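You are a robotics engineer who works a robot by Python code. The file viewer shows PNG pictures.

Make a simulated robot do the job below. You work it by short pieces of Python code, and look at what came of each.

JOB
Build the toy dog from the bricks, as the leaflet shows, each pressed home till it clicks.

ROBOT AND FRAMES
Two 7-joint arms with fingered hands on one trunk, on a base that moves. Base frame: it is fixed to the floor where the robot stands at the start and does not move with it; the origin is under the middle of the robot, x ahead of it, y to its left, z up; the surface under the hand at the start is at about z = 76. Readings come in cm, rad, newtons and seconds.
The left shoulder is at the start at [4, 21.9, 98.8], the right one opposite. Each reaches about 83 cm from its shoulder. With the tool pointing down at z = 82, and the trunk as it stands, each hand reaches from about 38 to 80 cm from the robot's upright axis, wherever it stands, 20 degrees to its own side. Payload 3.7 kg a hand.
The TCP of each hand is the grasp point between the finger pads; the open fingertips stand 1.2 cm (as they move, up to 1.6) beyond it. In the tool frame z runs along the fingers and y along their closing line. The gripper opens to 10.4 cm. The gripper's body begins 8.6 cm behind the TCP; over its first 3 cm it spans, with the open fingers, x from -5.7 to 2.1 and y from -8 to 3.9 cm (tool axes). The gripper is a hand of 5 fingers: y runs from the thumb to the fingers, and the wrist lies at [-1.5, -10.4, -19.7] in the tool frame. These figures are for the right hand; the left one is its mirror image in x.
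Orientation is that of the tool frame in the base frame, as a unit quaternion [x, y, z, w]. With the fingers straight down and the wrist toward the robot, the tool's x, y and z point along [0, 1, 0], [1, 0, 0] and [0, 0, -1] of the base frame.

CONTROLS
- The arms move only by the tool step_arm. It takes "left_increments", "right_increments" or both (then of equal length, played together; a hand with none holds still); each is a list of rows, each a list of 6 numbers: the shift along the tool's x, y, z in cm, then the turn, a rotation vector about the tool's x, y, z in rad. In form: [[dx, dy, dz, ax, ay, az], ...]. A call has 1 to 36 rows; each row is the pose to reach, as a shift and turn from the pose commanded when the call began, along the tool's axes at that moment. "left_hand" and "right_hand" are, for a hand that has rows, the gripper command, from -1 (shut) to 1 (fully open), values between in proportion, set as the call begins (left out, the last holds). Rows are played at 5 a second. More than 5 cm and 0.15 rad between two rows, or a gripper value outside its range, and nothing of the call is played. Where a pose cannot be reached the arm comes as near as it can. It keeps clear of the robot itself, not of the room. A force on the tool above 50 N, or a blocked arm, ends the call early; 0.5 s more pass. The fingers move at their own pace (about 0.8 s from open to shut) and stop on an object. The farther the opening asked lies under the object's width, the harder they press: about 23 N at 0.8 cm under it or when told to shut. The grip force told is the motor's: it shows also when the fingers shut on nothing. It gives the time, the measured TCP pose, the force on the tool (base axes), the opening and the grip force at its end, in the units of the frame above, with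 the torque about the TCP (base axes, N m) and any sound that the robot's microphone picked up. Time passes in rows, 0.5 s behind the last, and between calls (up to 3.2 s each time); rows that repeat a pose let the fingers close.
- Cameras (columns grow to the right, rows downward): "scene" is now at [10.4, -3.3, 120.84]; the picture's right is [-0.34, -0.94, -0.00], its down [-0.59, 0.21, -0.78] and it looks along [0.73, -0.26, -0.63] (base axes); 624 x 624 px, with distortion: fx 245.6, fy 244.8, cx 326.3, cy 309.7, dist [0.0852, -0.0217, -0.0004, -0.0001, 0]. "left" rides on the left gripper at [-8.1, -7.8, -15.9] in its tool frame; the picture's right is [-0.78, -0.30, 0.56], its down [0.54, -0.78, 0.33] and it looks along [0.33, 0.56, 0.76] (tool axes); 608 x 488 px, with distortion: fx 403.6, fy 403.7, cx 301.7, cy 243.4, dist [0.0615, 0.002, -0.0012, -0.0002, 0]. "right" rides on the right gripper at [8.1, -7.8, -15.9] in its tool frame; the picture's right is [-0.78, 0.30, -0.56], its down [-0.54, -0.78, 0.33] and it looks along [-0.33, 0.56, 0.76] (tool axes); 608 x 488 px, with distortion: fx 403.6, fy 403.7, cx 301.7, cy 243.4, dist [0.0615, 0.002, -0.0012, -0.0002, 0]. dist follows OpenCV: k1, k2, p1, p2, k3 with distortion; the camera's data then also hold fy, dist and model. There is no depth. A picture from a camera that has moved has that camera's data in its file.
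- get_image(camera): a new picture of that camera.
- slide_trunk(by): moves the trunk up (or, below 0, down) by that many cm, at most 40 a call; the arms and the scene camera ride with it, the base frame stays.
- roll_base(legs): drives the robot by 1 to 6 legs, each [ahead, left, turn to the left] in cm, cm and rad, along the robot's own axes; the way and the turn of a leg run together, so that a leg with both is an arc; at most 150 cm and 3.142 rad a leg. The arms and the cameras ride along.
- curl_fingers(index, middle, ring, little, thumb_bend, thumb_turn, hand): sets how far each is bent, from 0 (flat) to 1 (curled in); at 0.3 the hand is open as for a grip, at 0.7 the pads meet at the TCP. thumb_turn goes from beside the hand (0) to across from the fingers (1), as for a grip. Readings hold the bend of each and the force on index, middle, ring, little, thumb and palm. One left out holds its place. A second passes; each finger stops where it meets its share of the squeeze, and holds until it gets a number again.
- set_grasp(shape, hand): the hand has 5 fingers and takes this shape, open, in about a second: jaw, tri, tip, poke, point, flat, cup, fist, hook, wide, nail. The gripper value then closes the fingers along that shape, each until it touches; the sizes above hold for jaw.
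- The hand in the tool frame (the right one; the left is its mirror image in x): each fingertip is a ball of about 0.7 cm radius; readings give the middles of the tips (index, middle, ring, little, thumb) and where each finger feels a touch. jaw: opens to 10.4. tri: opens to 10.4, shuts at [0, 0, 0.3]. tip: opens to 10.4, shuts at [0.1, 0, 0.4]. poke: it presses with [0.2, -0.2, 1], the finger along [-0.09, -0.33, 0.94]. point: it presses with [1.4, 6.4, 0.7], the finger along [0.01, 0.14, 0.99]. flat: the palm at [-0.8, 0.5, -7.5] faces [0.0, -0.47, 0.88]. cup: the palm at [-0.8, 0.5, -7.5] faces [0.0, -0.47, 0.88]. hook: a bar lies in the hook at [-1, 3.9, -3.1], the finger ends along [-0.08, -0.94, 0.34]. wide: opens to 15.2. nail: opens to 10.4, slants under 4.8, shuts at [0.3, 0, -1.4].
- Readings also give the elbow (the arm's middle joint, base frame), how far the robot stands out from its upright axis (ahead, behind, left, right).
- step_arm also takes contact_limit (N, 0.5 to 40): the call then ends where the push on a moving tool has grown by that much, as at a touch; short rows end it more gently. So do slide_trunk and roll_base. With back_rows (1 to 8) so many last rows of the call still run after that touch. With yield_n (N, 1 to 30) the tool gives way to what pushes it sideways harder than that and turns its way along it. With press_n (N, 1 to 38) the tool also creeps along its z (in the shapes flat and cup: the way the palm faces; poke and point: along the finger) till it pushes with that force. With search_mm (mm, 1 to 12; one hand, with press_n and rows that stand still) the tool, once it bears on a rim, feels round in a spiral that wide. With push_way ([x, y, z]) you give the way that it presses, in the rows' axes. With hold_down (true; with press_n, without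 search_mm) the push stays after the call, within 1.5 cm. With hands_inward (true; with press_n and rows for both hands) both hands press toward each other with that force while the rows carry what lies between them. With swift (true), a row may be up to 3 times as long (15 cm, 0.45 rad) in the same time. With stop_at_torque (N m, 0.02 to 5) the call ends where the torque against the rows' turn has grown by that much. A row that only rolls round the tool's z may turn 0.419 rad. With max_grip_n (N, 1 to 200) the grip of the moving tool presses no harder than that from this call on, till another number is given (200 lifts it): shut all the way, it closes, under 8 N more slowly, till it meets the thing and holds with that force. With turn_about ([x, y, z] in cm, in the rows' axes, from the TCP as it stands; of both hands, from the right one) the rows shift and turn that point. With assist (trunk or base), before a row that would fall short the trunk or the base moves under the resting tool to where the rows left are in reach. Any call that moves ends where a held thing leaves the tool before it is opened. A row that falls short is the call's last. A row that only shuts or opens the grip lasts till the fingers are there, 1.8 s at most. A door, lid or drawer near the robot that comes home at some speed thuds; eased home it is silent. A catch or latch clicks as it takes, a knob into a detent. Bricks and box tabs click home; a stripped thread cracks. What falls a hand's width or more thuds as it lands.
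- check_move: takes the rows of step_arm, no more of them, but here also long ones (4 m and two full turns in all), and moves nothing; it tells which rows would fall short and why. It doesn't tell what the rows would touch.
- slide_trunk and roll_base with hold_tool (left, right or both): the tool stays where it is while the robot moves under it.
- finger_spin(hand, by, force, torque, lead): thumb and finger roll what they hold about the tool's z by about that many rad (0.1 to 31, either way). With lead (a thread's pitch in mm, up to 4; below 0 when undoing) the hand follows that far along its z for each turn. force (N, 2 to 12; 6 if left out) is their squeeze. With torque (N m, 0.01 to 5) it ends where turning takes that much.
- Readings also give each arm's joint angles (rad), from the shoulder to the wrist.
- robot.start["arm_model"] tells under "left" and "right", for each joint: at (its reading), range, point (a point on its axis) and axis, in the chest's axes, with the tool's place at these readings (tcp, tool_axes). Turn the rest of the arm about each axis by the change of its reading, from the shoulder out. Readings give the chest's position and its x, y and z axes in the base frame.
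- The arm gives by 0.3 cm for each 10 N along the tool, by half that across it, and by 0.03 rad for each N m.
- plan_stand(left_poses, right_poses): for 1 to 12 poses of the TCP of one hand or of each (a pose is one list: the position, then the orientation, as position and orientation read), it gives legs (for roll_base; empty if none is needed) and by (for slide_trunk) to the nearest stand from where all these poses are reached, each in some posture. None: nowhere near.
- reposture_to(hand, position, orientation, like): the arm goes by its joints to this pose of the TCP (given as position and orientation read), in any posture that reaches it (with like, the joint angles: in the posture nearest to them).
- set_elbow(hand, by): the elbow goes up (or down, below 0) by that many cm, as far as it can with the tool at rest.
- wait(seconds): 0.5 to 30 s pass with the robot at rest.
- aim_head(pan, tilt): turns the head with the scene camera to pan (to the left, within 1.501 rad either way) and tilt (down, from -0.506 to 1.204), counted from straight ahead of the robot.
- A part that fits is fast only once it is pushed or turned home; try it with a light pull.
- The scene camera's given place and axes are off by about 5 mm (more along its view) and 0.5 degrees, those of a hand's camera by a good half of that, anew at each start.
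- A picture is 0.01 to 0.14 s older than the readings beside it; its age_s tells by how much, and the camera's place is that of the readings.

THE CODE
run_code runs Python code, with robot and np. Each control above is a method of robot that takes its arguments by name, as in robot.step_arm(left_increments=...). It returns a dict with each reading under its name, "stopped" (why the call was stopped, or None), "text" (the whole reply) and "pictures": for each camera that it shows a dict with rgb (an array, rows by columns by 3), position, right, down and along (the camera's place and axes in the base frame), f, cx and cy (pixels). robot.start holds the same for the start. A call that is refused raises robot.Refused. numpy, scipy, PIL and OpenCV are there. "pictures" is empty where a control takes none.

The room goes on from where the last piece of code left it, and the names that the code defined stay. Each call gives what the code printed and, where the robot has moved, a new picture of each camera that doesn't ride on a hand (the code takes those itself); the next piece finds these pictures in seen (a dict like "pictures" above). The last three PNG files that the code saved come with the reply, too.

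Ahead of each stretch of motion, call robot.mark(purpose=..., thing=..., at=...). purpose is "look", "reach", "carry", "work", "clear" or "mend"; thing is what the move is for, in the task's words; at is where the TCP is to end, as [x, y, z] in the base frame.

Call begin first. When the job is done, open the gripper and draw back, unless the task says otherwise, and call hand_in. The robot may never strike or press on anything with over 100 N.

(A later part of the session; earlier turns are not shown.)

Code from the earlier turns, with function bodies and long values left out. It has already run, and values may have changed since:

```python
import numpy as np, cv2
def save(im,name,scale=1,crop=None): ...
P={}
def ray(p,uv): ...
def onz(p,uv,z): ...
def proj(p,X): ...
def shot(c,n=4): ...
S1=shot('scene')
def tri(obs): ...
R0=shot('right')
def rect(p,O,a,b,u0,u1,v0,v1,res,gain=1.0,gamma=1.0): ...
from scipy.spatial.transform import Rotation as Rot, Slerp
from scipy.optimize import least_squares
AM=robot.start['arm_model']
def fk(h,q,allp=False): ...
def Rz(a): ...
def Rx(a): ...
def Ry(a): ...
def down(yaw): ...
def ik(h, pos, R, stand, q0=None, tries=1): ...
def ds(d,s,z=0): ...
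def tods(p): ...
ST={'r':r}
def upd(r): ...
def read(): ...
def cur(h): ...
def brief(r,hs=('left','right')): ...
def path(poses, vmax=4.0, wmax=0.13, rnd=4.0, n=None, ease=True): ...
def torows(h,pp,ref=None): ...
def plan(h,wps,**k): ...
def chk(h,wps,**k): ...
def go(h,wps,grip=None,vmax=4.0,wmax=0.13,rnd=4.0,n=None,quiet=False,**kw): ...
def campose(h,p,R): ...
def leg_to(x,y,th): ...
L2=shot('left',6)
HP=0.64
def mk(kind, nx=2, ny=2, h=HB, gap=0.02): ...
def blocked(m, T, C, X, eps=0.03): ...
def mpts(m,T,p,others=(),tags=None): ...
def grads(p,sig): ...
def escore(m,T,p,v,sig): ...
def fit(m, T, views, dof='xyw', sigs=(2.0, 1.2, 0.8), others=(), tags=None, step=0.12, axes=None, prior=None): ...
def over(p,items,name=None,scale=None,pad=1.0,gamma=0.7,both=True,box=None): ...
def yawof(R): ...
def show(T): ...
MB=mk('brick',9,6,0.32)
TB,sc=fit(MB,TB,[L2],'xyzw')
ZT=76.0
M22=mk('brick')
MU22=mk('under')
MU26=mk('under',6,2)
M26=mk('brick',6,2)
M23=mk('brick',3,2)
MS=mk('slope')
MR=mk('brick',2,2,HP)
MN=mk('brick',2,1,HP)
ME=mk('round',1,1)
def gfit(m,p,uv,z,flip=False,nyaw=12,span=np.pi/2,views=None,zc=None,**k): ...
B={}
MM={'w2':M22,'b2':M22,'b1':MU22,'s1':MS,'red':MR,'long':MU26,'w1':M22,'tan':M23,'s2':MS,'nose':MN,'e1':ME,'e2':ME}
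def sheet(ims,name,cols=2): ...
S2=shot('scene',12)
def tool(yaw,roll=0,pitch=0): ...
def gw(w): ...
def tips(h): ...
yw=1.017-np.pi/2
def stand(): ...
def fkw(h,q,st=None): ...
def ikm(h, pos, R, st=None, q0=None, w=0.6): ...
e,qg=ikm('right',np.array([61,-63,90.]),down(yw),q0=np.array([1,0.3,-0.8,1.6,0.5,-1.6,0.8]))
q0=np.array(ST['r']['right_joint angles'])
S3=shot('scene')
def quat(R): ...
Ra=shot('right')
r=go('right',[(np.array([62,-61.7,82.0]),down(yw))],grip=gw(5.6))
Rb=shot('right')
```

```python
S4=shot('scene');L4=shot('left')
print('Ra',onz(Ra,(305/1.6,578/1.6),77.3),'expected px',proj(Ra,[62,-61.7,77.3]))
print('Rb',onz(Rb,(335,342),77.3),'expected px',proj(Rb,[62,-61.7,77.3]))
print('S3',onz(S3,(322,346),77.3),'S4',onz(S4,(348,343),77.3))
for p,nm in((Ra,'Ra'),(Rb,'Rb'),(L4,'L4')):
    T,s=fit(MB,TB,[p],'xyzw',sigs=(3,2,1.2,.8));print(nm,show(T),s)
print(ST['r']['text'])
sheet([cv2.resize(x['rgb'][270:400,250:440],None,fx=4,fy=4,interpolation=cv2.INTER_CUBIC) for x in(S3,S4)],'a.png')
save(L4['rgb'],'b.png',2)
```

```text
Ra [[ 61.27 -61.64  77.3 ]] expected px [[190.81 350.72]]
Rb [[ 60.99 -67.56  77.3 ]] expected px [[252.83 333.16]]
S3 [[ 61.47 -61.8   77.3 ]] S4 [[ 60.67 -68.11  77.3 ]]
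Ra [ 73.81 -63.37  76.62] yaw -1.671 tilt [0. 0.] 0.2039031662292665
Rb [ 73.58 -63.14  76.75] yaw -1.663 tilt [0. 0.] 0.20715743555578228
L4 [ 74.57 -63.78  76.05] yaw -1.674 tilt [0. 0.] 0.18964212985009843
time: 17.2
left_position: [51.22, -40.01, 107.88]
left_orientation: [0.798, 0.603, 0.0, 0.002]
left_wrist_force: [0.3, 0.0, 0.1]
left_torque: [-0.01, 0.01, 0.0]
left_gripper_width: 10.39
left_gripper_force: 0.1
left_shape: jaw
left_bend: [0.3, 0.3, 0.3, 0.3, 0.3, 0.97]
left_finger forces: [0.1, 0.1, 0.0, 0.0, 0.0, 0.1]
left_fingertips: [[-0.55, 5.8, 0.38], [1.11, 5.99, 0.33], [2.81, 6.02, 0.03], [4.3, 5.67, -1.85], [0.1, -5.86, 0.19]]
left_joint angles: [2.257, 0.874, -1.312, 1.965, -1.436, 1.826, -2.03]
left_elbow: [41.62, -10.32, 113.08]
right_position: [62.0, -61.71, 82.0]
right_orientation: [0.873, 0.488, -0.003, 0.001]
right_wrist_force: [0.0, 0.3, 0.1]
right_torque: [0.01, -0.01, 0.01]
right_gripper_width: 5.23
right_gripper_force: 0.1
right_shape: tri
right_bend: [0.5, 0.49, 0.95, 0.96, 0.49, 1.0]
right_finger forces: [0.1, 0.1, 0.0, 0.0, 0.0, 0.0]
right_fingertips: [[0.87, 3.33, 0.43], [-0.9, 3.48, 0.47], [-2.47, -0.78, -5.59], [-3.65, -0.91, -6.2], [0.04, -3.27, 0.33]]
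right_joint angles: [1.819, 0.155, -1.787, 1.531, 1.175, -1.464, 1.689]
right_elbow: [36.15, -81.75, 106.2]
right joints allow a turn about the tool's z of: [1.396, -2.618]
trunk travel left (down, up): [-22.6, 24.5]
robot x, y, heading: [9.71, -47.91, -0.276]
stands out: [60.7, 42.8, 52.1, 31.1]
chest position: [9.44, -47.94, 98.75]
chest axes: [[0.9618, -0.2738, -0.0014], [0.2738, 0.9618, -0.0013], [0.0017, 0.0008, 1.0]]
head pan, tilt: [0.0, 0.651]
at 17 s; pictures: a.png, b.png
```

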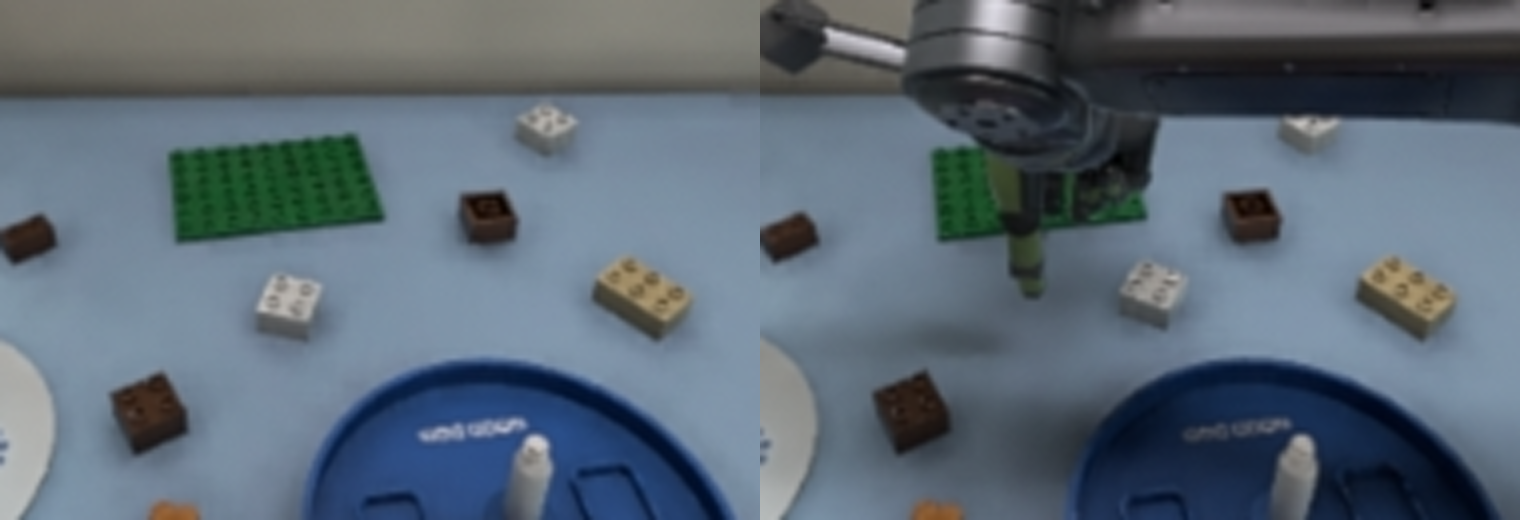

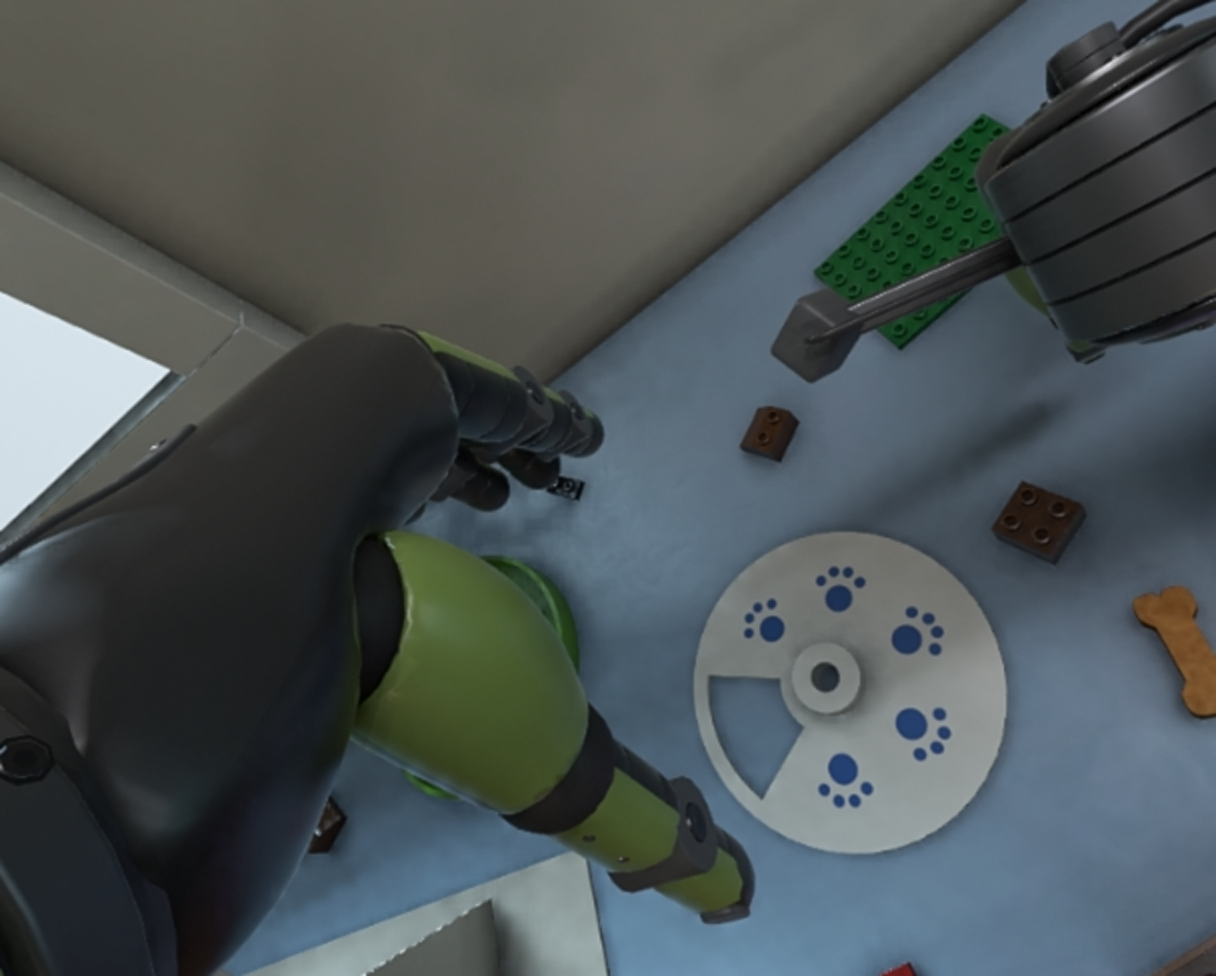

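```python
P['scene']['cam']='scene'
VW={'P0':(P['scene'],'scene'),'S1':(S1,'scene'),'S2':(S2,'scene'),'S3':(S3,'scene'),'L2':(L2,'left'),'L4':(L4,'left'),'R0':(R0,'right'),'Ra':(Ra,'right'),'Rb':(Rb,'right')}
B['plate']=TB;MM['plate']=MB
vis={'P0':['plate','b2','red','long','tan','w1','b1'],'S1':['plate','b2','red','long'],'S2':['plate','b2','red','long','tan','w1','b1','s1','e1'],'S3':['plate','b2','red','long','tan','w1','b1','s1','e1'],'L2':['plate','b2','b1','s1','red'],'L4':['b2','s1'],'R0':['b2','red','long','s1'],'Ra':['plate','b1'],'Rb':['plate']}
def key(k):
    m=MM[k]
    if k in('plate',): return np.array([[sx*m['a'],sy*m['b'],m['h']] for sx in(-1,1) for sy in(-1,1)])
    if k=='long': return np.array([[sx*m['a'],0,0.5] for sx in(-1,1)])
    return np.array([[0,0,m['h']/2]])
def coarse(m,T,p,rad=1.5,st=0.2,sig=1.2,tags=None):
    v=mpts(m,T,p,(),tags);best=(-1,T)
    for dx in np.arange(-rad,rad+.01,st):
        for dy in np.arange(-rad,rad+.01,st):
            T2=(T[0]+[dx,dy,0],T[1]);s=escore(m,T2,p,v,sig)
            if s>best[0]:best=(s,T2)
    return best[1]
OBS=[];ims=[]
for vn,ks in vis.items():
    p=VW[vn][0]
    for k in ks:
        tg=[0,3] if VW[vn][1]=='scene' else None
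        T=coarse(MM[k],B[k],p,tags=tg);T,s=fit(MM[k],T,[p],'xyzuvw' if k=='plate' and tg is None else 'xyzw' if k=='plate' else 'xyw',sigs=(1.2,0.8),tags=tg)
        OBS.append((vn,k,proj(p,key(k)@T[1].T+T[0])));print(vn,k,show(T),round(s,3))
        o=over(p,[(MM[k],T)],scale=4,both=False);ims.append(cv2.resize(o,None,fx=210/max(o.shape),fy=210/max(o.shape),interpolation=cv2.INTER_AREA))
sheet(ims,'a.png',8)
im=Rb['rgb'].copy();im=cv2.resize(im,None,fx=4,fy=4,interpolation=cv2.INTER_CUBIC);p0,Rr=cur('right')
for t in tips('right'):
    X=p0+Rr@t;u=proj(Rb,X)[0];rr=0.7/np.linalg.norm(X-Rb['position'])*403.6
    cv2.circle(im,(int((u[0]+.5)*4),int((u[1]+.5)*4)),int(rr*4),(255,255,0),1)
save(im[800:1800,900:1800],'b.png')
```

```text
P0 plate [ 71.63 -62.46  77.86] yaw -1.688 tilt [0. 0.] 0.376
P0 b2 [ 55.7  -53.21  76.  ] yaw 0.277 tilt [0. 0.] 0.335
P0 red [ 43.61 -29.8   76.  ] yaw -0.251 tilt [0. 0.] 0.371
P0 long [ 37.34 -43.64  78.28] yaw 1.472 tilt [ 0. -0.] 0.298
P0 tan [ 56.41 -83.88  76.  ] yaw 0.527 tilt [0. 0.] 0.261
P0 w1 [ 74.41 -86.62  76.  ] yaw 0.410 tilt [0. 0.] 0.199
P0 b1 [ 65.82 -78.12  78.28] yaw -0.076 tilt [-0. -0.] 0.321
S1 plate [ 72.26 -62.51  77.77] yaw -1.690 tilt [0. 0.] 0.376
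S1 b2 [ 56.22 -52.85  76.  ] yaw 0.345 tilt [0. 0.] 0.333
S1 red [ 44.07 -29.44  76.  ] yaw -0.262 tilt [0. 0.] 0.363
S1 long [ 37.83 -43.26  78.28] yaw 1.492 tilt [ 0. -0.] 0.3
S2 plate [ 73.51 -63.84  76.8 ] yaw -1.685 tilt [0. 0.] 0.364
S2 b2 [ 56.1  -52.33  76.  ] yaw 0.199 tilt [0. 0.] 0.342
S2 red [ 43.92 -29.13  76.  ] yaw -0.265 tilt [0. 0.] 0.333
S2 long [ 37.61 -42.73  78.28] yaw 1.487 tilt [ 0. -0.] 0.311
S2 tan [ 56.53 -83.16  76.  ] yaw 0.425 tilt [0. 0.] 0.267
S2 w1 [ 74.59 -85.64  76.  ] yaw 0.437 tilt [0. 0.] 0.197
S2 b1 [ 66.18 -77.08  78.28] yaw -0.199 tilt [-0. -0.] 0.318
S2 s1 [ 73.42 -46.47  76.  ] yaw 0.332 tilt [0. 0.] 0.331
S2 e1 [ 37.44 -27.97  76.  ] yaw -0.305 tilt [0. 0.] 0.37
S3 plate [ 73.47 -63.79  76.8 ] yaw -1.689 tilt [0. 0.] 0.363
S3 b2 [ 56.01 -52.26  76.  ] yaw 0.216 tilt [0. 0.] 0.334
S3 red [ 43.94 -29.01  76.  ] yaw -0.265 tilt [0. 0.] 0.325
S3 long [ 37.52 -42.65  78.28] yaw 1.484 tilt [ 0. -0.] 0.291
S3 tan [ 56.45 -83.09  76.  ] yaw 0.438 tilt [0. 0.] 0.265
S3 w1 [ 74.44 -85.67  76.  ] yaw 0.467 tilt [0. 0.] 0.205
S3 b1 [ 66.01 -76.98  78.28] yaw -0.156 tilt [-0. -0.] 0.321
S3 s1 [ 73.31 -46.38  76.  ] yaw 0.316 tilt [0. 0.] 0.33
S3 e1 [ 37.35 -27.91  76.  ] yaw -0.183 tilt [0. 0.] 0.384
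L2 plate [ 74.92 -63.75  75.55] yaw -1.685 tilt [-0.05  0.02] 0.223
L2 b2 [ 56.49 -52.36  76.  ] yaw 0.232 tilt [0. 0.] 0.249
L2 b1 [ 66.24 -76.28  78.28] yaw -0.127 tilt [-0. -0.] 0.291
L2 s1 [ 73.31 -46.49  76.  ] yaw 0.312 tilt [0. 0.] 0.257
L2 red [ 44.61 -29.74  76.  ] yaw -0.232 tilt [0. 0.] 0.279
L4 b2 [ 56.45 -52.43  76.  ] yaw 0.238 tilt [0. 0.] 0.221
L4 s1 [ 73.19 -46.52  76.  ] yaw 0.373 tilt [0. 0.] 0.244
R0 b2 [ 55.84 -52.33  76.  ] yaw 0.216 tilt [0. 0.] 0.239
R0 red [ 43.69 -29.5   76.  ] yaw -0.217 tilt [0. 0.] 0.246
R0 long [ 37.45 -43.03  78.28] yaw 1.498 tilt [ 0. -0.] 0.262
R0 s1 [ 72.72 -46.32  76.  ] yaw 0.320 tilt [0. 0.] 0.264
Ra plate [ 73.88 -63.34  76.32] yaw -1.667 tilt [-0.04  0.02] 0.199
Ra b1 [ 65.72 -76.48  78.28] yaw -0.120 tilt [-0. -0.] 0.275
Rb plate [ 73.84 -63.29  76.37] yaw -1.665 tilt [-0.03  0.  ] 0.212
at 17 s; pictures: a.png, b.png
```

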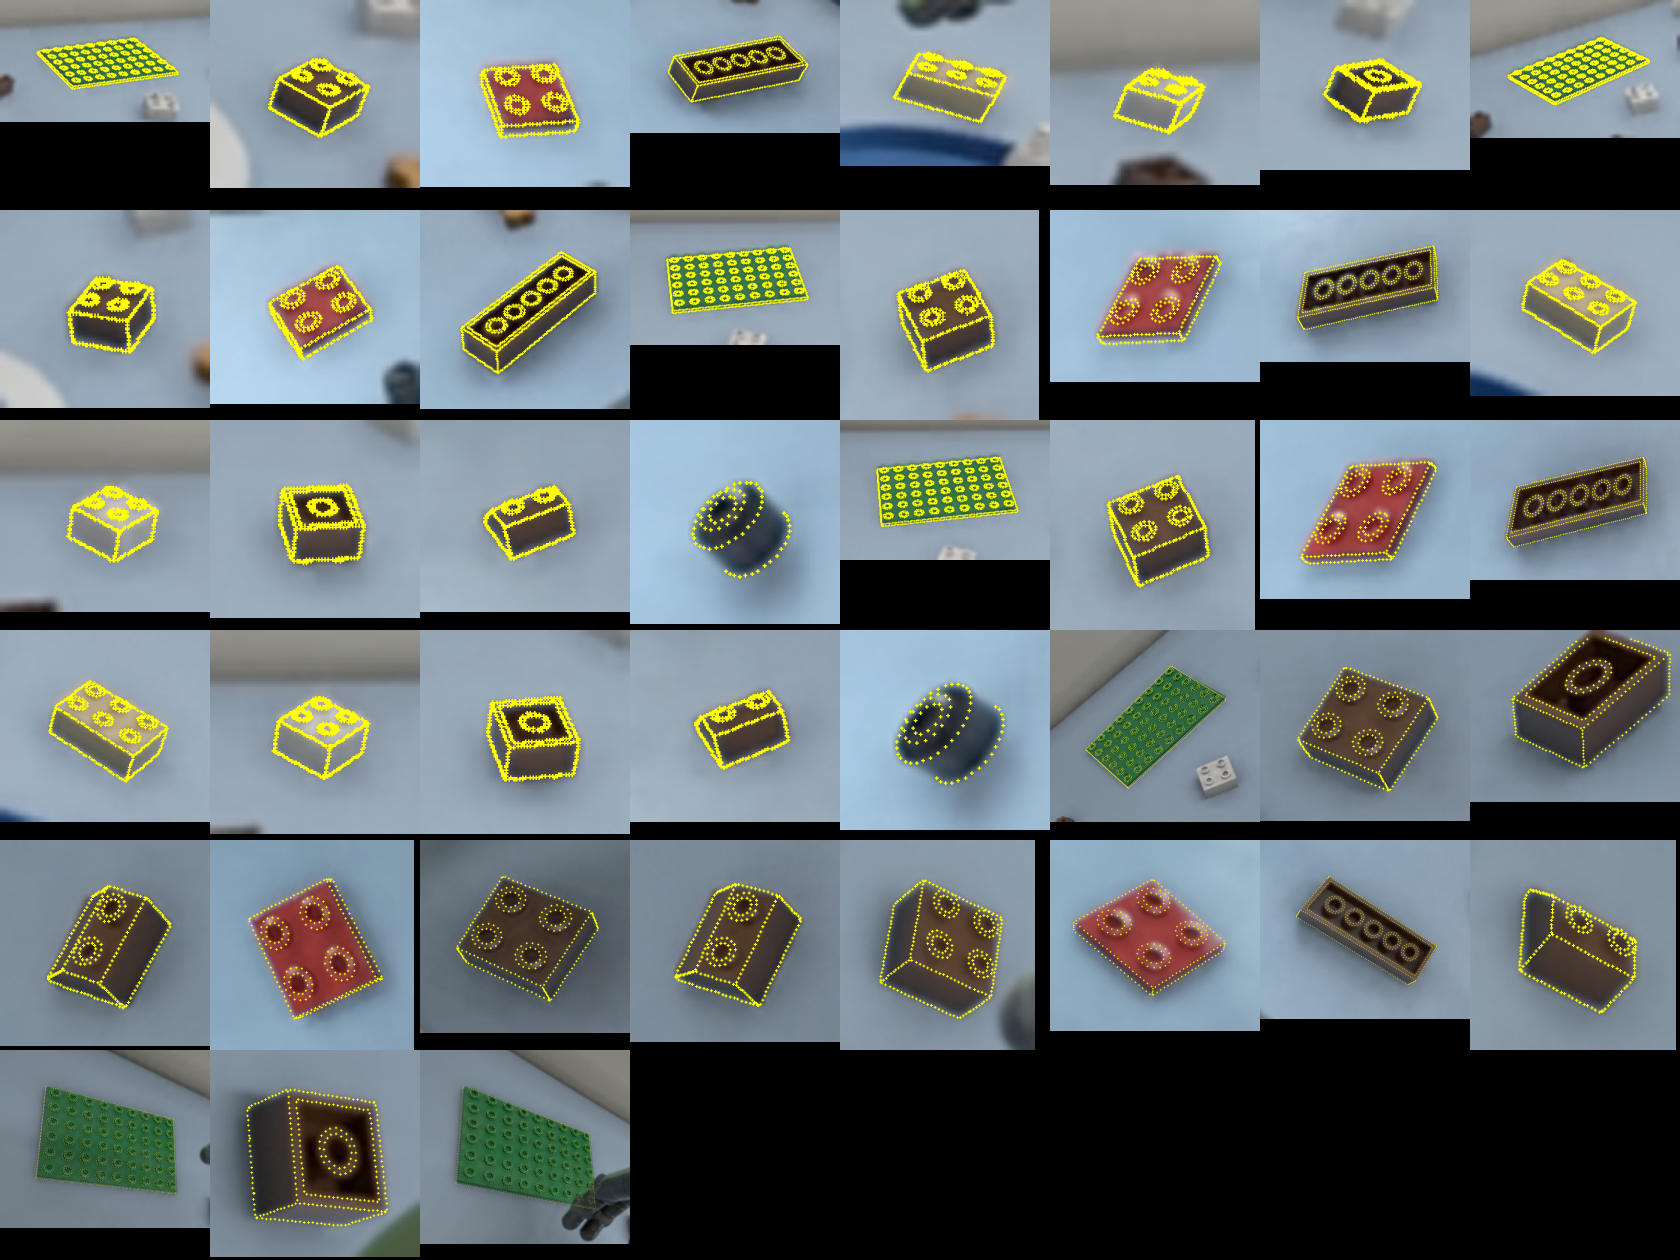

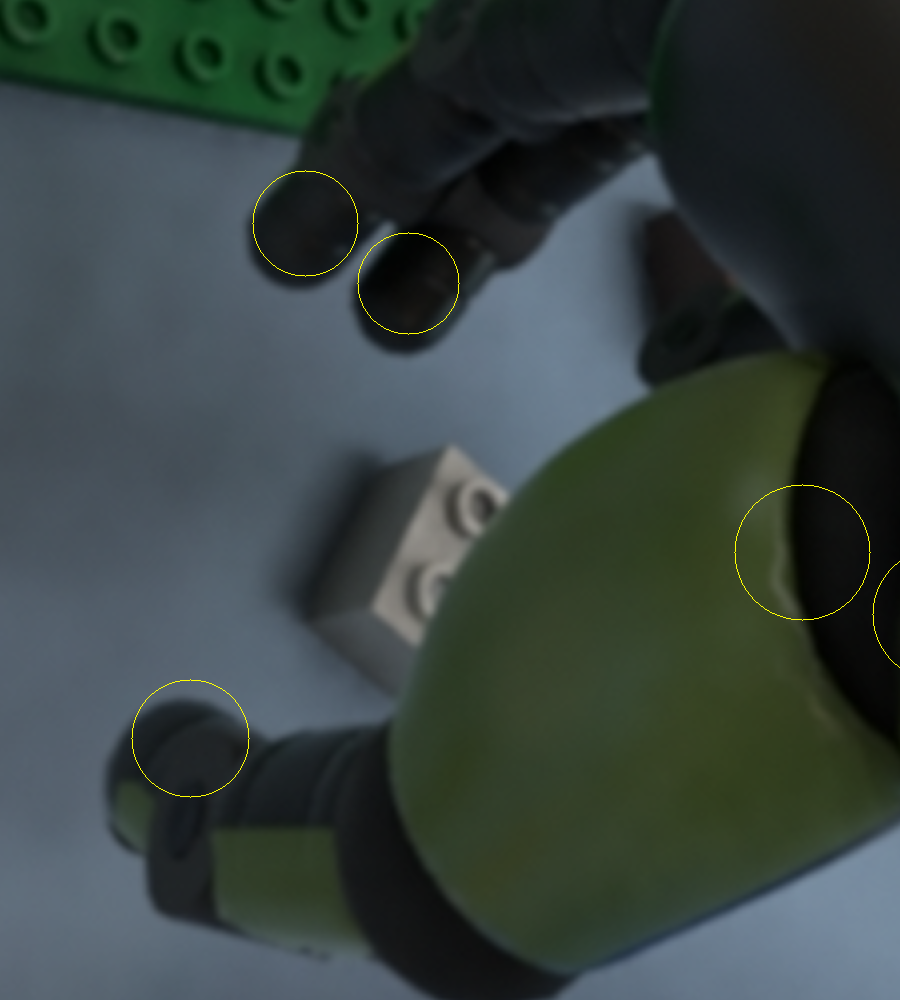

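```python
Tr,_=fit(MB,(np.array([73.84,-63.29,76.37]),Rz(-1.665)),[Rb],'xyzw',sigs=(1.2,.8))
over(Rb,[(MB,Tr)],'a.png',scale=8,box=(125,130,225,230),gamma=.5)
res=[]
for sh in(0.24,0.3,0.36):
  for sr,si in((0.48,0.3),(0.45,0.28),(0.42,0.26)):
    SH,SR,SI=sh,sr,si;m=mk('brick',9,6,0.32);T,s=fit(m,Tr,[Rb],'xyzuvw',sigs=(.8,));print(sh,sr,si,show(T),round(s,4))
SH,SR,SI=0.36,0.48,0.30
def corr(p,e):
    c=dict(p);A=np.array([p['right'],p['down'],p['along']]).T
    c['position']=p['position']+A@e[:3];A2=A@Rot.from_rotvec(e[3:]).as_matrix()
    c['right'],c['down'],c['along']=A2.T;return c
p0,Rr=cur('right');tb=tips('right')
FO=[(Rb,'right',p0+Rr@tb[0],((900+301)/4-.5,(800+237)/4-.5)),(Rb,'right',p0+Rr@tb[1],((900+405)/4-.5,(800+302)/4-.5))]
def BA(OBS,VW,FO,verbose=True):
    ks=sorted({k for _,k,_ in OBS});vs=sorted(VW)
    def un(x):
        E={c:x[6*i:6*i+6] for i,c in enumerate(['scene','left','right'])};dz=x[18];sc=x[19];o=x[20:20+3*len(ks)].reshape(-1,3);return E,dz,sc,o,x[20+3*len(ks):].reshape(-1,6)
    def f(x):
        E,dz,sc,o,ve=un(x);r=[]
        for vn,k,uv in OBS:
            i=ks.index(k);T=B[k];z0=ZT if k=='plate' else T[0][2]
            X=(key(k)*(1+sc))@(Rz(o[i,2])@T[1]).T+[T[0][0]+o[i,0],T[0][1]+o[i,1],z0+dz]
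            r.append((proj(corr(VW[vn][0],E[VW[vn][1]]+ve[vs.index(vn)]),X)-uv).ravel()/0.5)
        for p,c,X,uv in FO: r.append((proj(corr(p,E[c]),X)[0]-uv)/1.5)
        for c,s in(('scene',1),('left',.6),('right',.6)): r.append(E[c]/(np.array([.35,.35,.5,.006,.006,.006])*s))
        r+=[[dz/0.5,sc/0.01],o[:,2]*0.5,(ve/np.array([.05,.05,.05,.002,.002,.002])).ravel()]
        return np.concatenate(r)
    s=least_squares(f,np.zeros(20+3*len(ks)+6*len(vs)),loss='soft_l1');E,dz,sc,o,ve=un(s.x)
    print('rms',np.sqrt(np.mean(s.fun**2)),'dz',dz,'scale',sc)
    for c in E: print(c,E[c][:3],np.degrees(E[c][3:]))
    return E,dz,{k:(np.array([B[k][0][0]+o[i,0],B[k][0][1]+o[i,1],(ZT if k=='plate' else B[k][0][2])+dz]),Rz(o[i,2])@B[k][1]) for i,k in enumerate(ks)}
CE,dz,Bn=BA(OBS,VW,FO)
for k in Bn: print(k,show(Bn[k]))
```

```text
a.png box 125 130 225 230 scale 8
0.24 0.48 0.3 [ 73.78 -63.3   76.76] yaw -1.669 tilt [ 0.   -0.01] 0.2031
0.24 0.45 0.28 [ 73.81 -63.32  76.7 ] yaw -1.672 tilt [0. 0.] 0.2104
0.24 0.42 0.26 [ 73.73 -63.26  76.78] yaw -1.668 tilt [ 0. -0.] 0.218
0.3 0.48 0.3 [ 73.76 -63.29  76.69] yaw -1.669 tilt [ 0.   -0.01] 0.2082
0.3 0.45 0.28 [ 73.78 -63.3   76.67] yaw -1.669 tilt [-0. -0.] 0.2164
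0.3 0.42 0.26 [ 73.76 -63.29  76.68] yaw -1.669 tilt [ 0. -0.] 0.2232
0.36 0.48 0.3 [ 73.8  -63.31  76.62] yaw -1.670 tilt [ 0. -0.] 0.2138
0.36 0.45 0.28 [ 73.8  -63.31  76.59] yaw -1.670 tilt [-0.  0.] 0.2211
0.36 0.42 0.26 [ 73.77 -63.3   76.6 ] yaw -1.669 tilt [ 0. -0.] 0.227
rms 0.7120465956179451 dz 0.07977464542834234 scale -0.0010635007261828873
scene [ 0.18 -0.09  1.19] [-0.29 -0.35 -0.36]
left [-0.04  0.15 -0.53] [-0.22  0.19 -0.02]
right [ 0.07 -0.36  0.45] [-0.48 -0.03 -0.01]
b1 [ 65.74 -76.37  78.36] yaw -0.127 tilt [-0. -0.]
b2 [ 55.9  -52.36  76.08] yaw 0.232 tilt [0. 0.]
e1 [ 37.48 -28.6   76.08] yaw -0.109 tilt [0. 0.]
long [ 37.76 -43.1   78.36] yaw 1.493 tilt [ 0. -0.]
plate [ 73.98 -63.59  76.08] yaw -1.674 tilt [0. 0.]
red [ 43.93 -29.66  76.08] yaw -0.231 tilt [0. 0.]
s1 [ 72.65 -46.43  76.08] yaw 0.312 tilt [0. 0.]
tan [ 56.65 -82.45  76.08] yaw 0.425 tilt [0. 0.]
w1 [ 74.17 -84.7   76.08] yaw 0.438 tilt [0. 0.]
at 17 s; pictures: a.png
```

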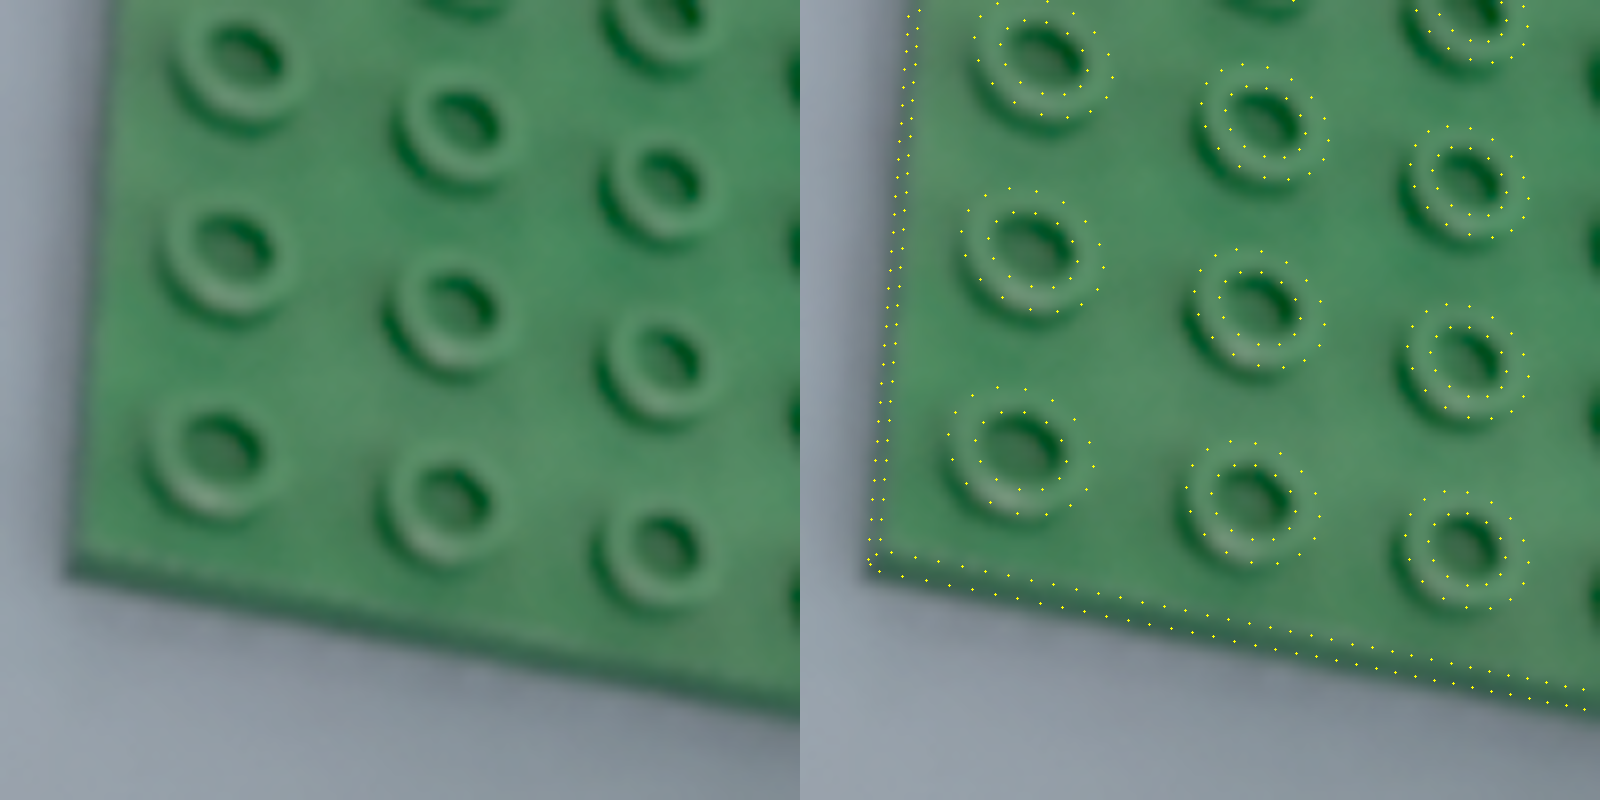

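```python
SH,SR,SI=0.38,0.43,0.25;HBASE=0.4
def remake():
    global MB,M22,MU22,MU26,M26,M23,MS,MR,MN,ME,MM
    MB=mk('brick',9,6,HBASE);M22=mk('brick');MU22=mk('under');MU26=mk('under',6,2);M26=mk('brick',6,2);M23=mk('brick',3,2);MS=mk('slope');MR=mk('brick',2,2,HP);MN=mk('brick',2,1,HP);ME=mk('round',1,1)
    MM={'plate':MB,'w2':M22,'b2':M22,'b1':MU22,'s1':MS,'red':MR,'long':MU26,'w1':M22,'tan':M23,'s2':MS,'nose':MN,'e1':ME,'e2':ME}
remake();ZT=76.05;B.update(Bn)
def cam(c,n=4):
    p=shot(c,n);q=corr(p,CE[c]);q['raw']=p;q['name']=c
    if c!='scene': q['tool']=cur(c);q['tips']=tips(c)
    return q
def polymask(p,polys):
    m=np.zeros(p['rgb'].shape[:2],np.uint8)
    for pl in polys: cv2.fillPoly(m,[np.array(pl,np.int32)],1)
    p['mask']=m>0
HANDR=[[(608,280),(535,225),(455,165),(410,168),(386,195),(386,245),(405,286),(375,298),(340,330),(320,378),(307,410),(325,450),(365,450),(455,405),(490,488),(608,488)]]
Rc=cam('right');polymask(Rc,HANDR);Sc=cam('scene')
T,s=gfit(M22,Sc,(348,343),ZT,nyaw=6,zc=1.0,tags=[0]);print(show(T))
T=coarse(M22,T,Rc,rad=.6,st=.1);T,s=fit(M22,T,[Rc],'xyw',sigs=(1.2,.8));print(show(T),s);B['w2']=T
sheet([over(Rc,[(M22,T)],scale=5),over(Sc,[(M22,T)],scale=9)],'a.png',1)
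```

```text
[ 60.85 -67.79  76.05] yaw 0.860 tilt [0. 0.]
[ 60.88 -67.86  76.05] yaw 0.829 tilt [0. 0.] 0.20956260716951716
at 17 s; pictures: a.png
```

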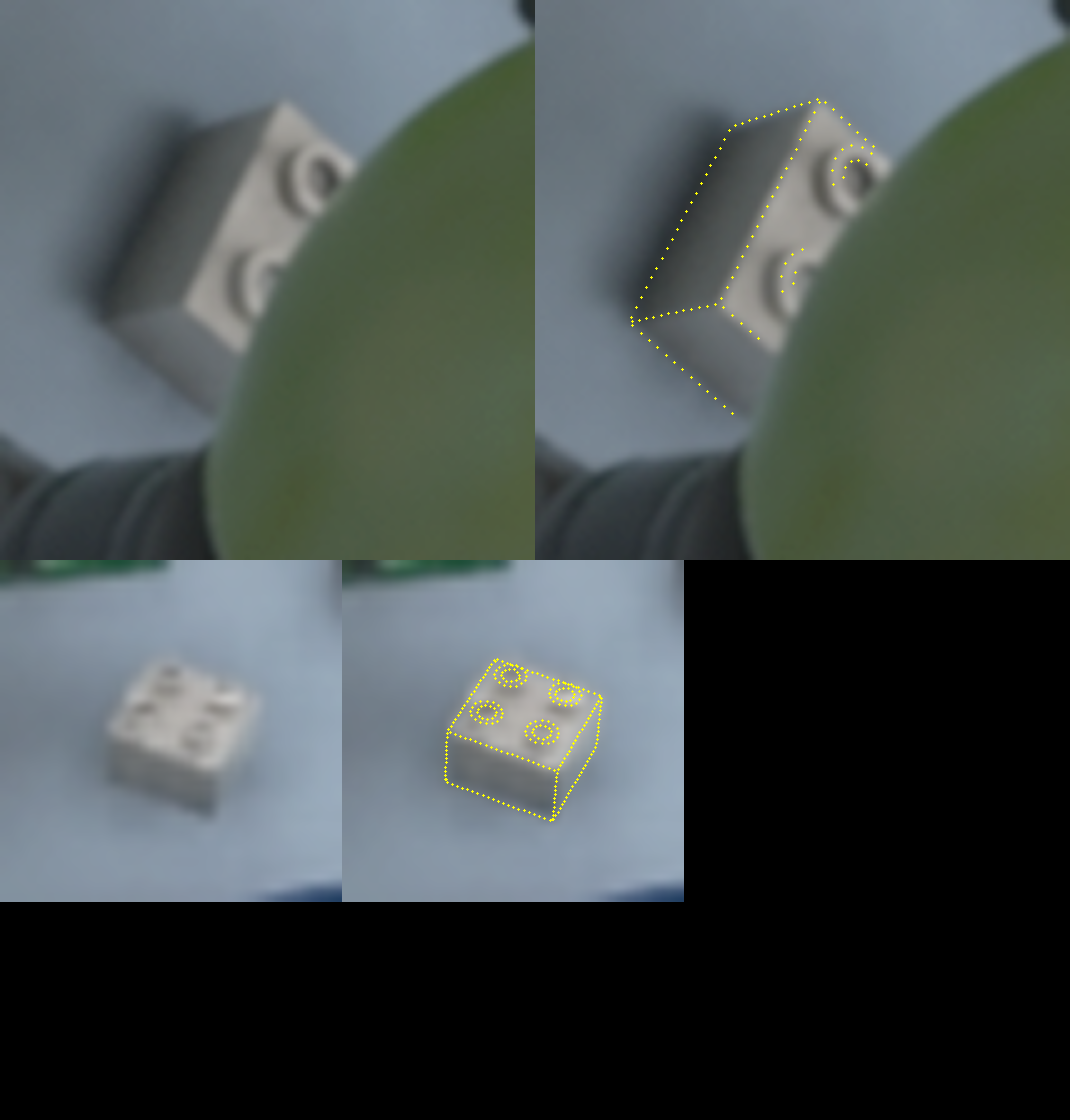

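```python
yw=0.835-np.pi/2;c=np.array([60.88,-67.86,0])
robot.mark(purpose='reach',thing='white brick',at=[60.88,-67.86,77.85])
r=go('right',[(c+[0,0,81.2],down(yw)),(c+[0,0,77.85],down(yw))],vmax=1.8,rnd=1.2)
def fmask(p,rad=0.85):
    # hand body and fingers of the camera's own hand
    h=p['name'];m=np.zeros(p['rgb'].shape[:2],np.uint8);p0,R0=p['tool'];t=p['tips']
    pl=np.array(HANDR[0],np.int32)
    if h=='left': pl=np.c_[603-pl[:,0],pl[:,1]-4]
    cv2.fillPoly(m,[pl.astype(np.int32)],1);sx=1 if h=='right' else -1
    for i,back in((0,[0.1*sx,1.2,-2.6]),(1,[-.1*sx,1.2,-2.6]),(4,[0,-2.3,-1.8])):
        for s in np.linspace(0,1,8):
            X=p0+R0@(t[i]+np.array(back)*s);u=proj(p,X)[0];rr=(rad+(0.15 if i==4 else 0))/np.linalg.norm(X-p['position'])*403.6
            if i!=1 or s==0: cv2.circle(m,(int(u[0]),int(u[1])),int(rr),1,-1)
    p['mask']=m>0;return p
def intool(T,tl): return tl[1].T@(T[0]-tl[0]),tl[1].T@T[1]
def fromtool(G,tl): return tl[0]+tl[1]@G[0],tl[1]@G[1]
Rc=fmask(cam('right'));T,s=fit(M22,B['w2'],[Rc],'xyw',sigs=(1.2,.8));print(show(T),s,intool(T,cur('right'))[0]);print(tips('right'))
over(Rc,[(M22,T)],'a.png',scale=4,pad=3);
```

```text
t 19.0 stopped: None
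  right [ 61.02 -67.8   77.91] q [0.915, 0.403, 0.001, 0.002] F [-0.1, -0.4, -0.8] w 5.54 gf 0.2 ff [0.1, 0.0, 0.1, 0.0, 0.0, 0.0]
     J [1.763, 0.267, -1.866, 1.597, 1.114, -1.478, 1.857] elbow [35.01, -85.14, 104.63]
  + right joints allow a turn about the tool's z of : [1.571, -2.793]
[ 60.95 -67.81  76.05] yaw 0.843 tilt [0. 0.] 0.16755531498931642 [-0.06 -0.05  1.86]
[[ 0.87  3.55  0.39]
 [-0.83  3.48  0.43]
 [-2.42 -0.74 -5.51]
 [-3.61 -0.91 -6.14]
 [ 0.   -3.58  0.24]]
a.png box 169 206 404 444 scale 4
at 19 s; pictures: scene, a.png
```

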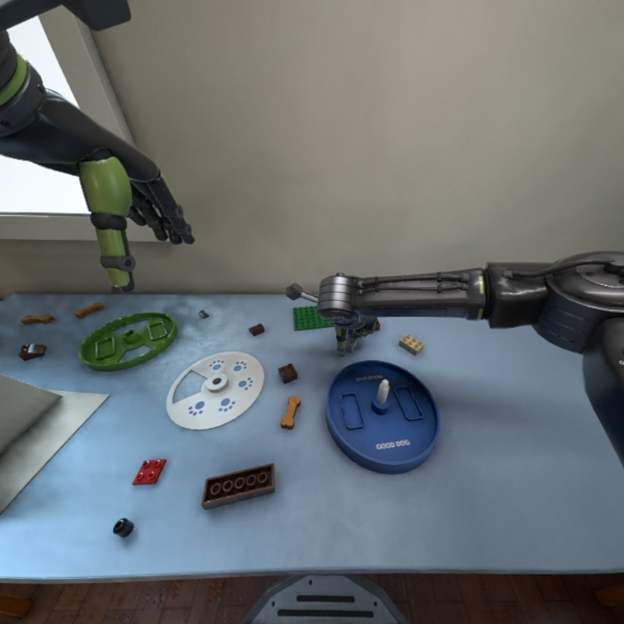

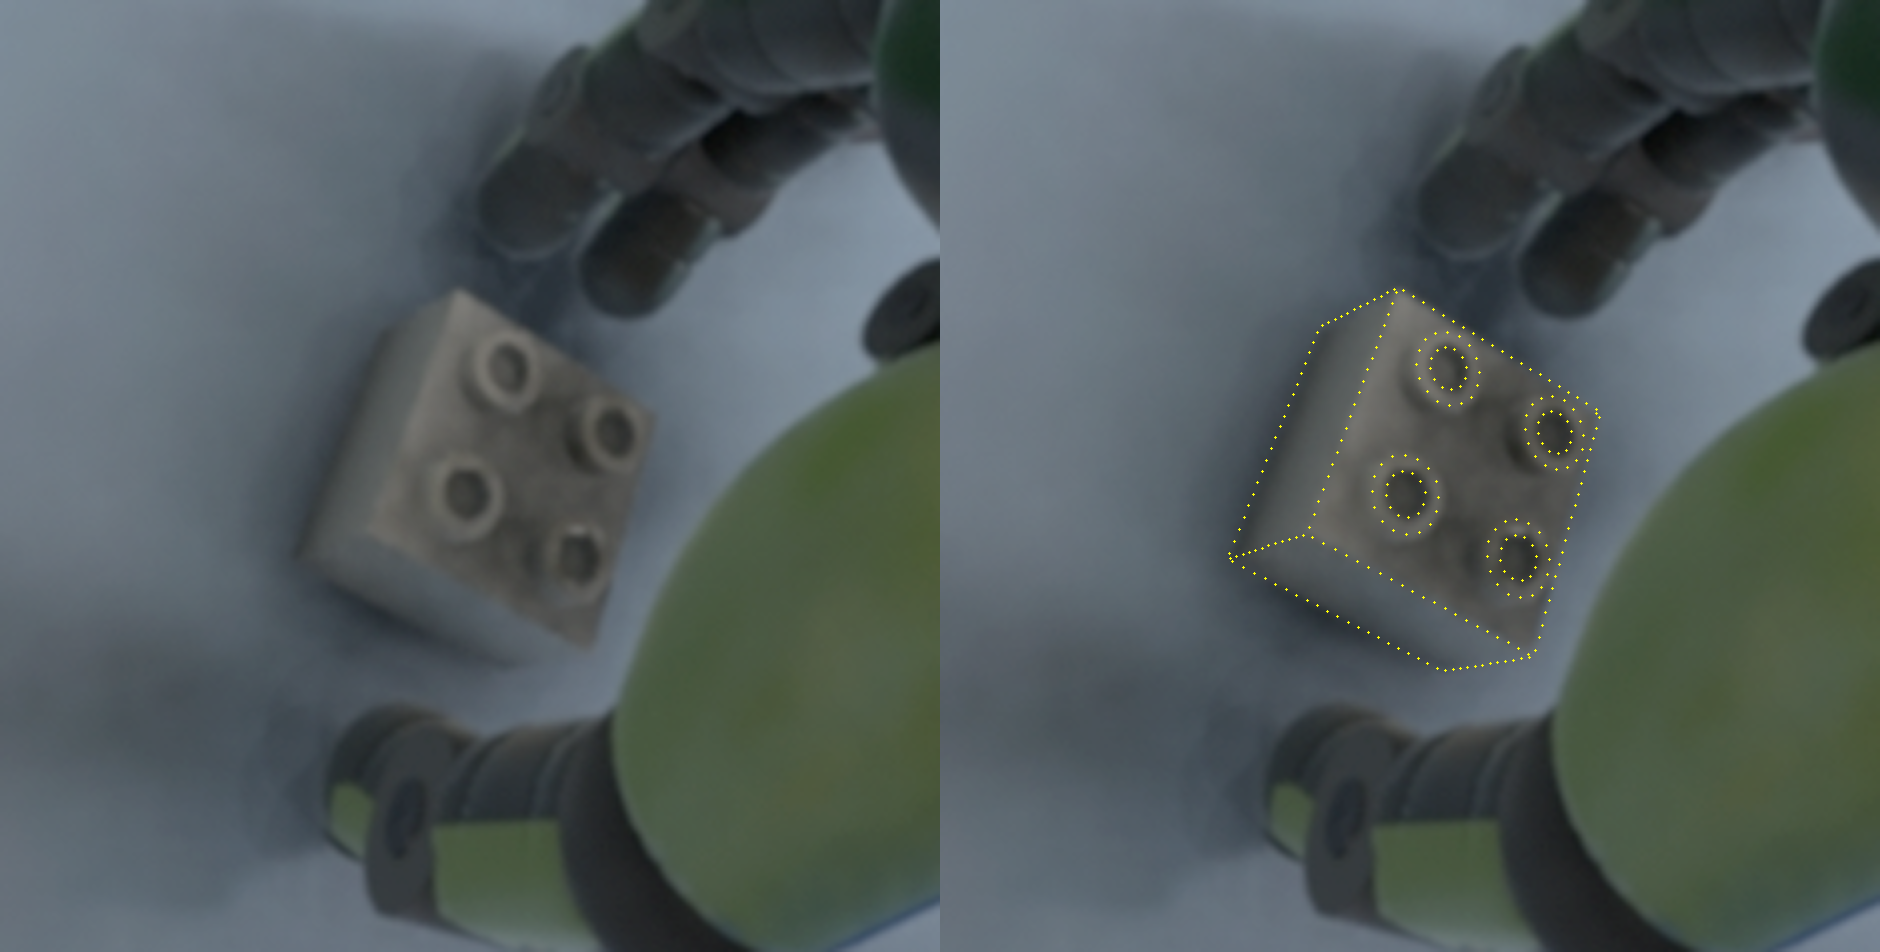

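```python
def grip(h,g,n=1,**kw):
    r=upd(robot.step_arm(**{h+'_increments':[[0]*6]*n,h+'_hand':g},**kw));brief(r,[h]);print(tips(h));return r
r=grip('right',-1,max_grip_n=200)
Rc=fmask(cam('right'));T2,s=fit(M22,T,[Rc],'xyzuvw',sigs=(1.5,.8));print(show(T2),s,intool(T2,cur('right'))[0])
over(Rc,[(M22,T2)],'a.png',scale=4,pad=3);
```

```text
t 20.9 stopped: None
  right [ 61.02 -67.8   77.92] q [0.915, 0.403, 0.001, 0.002] F [0.8, -0.1, -0.3] w 2.5 gf 22.8 ff [10.8, 10.1, 0.0, 0.0, 20.9, 0.0]
     J [1.763, 0.267, -1.864, 1.597, 1.114, -1.478, 1.857] elbow [35.01, -85.14, 104.63]
  + left_mean force : [-0.03, 0.0, -0.04]
  + right_mean force : [-0.11, -0.17, 0.17]
  + right_touch : [[0.93, 1.47, 0.41], [-1.06, 1.37, 0.25], None, None, [-0.02, -1.75, 0.28]]
  + right joints allow a turn about the tool's z of : [1.571, -2.793]
[[ 0.9   1.92  0.42]
 [-0.98  1.98  0.34]
 [-2.52 -0.7  -5.95]
 [-3.6  -0.78 -6.62]
 [ 0.   -2.18  0.39]]
[ 60.79 -68.24  75.57] yaw 0.832 tilt [0.02 0.07] 0.16150532849147564 [-0.48  0.12  2.35]
a.png box 174 212 403 444 scale 4
at 21 s; pictures: scene, a.png
```

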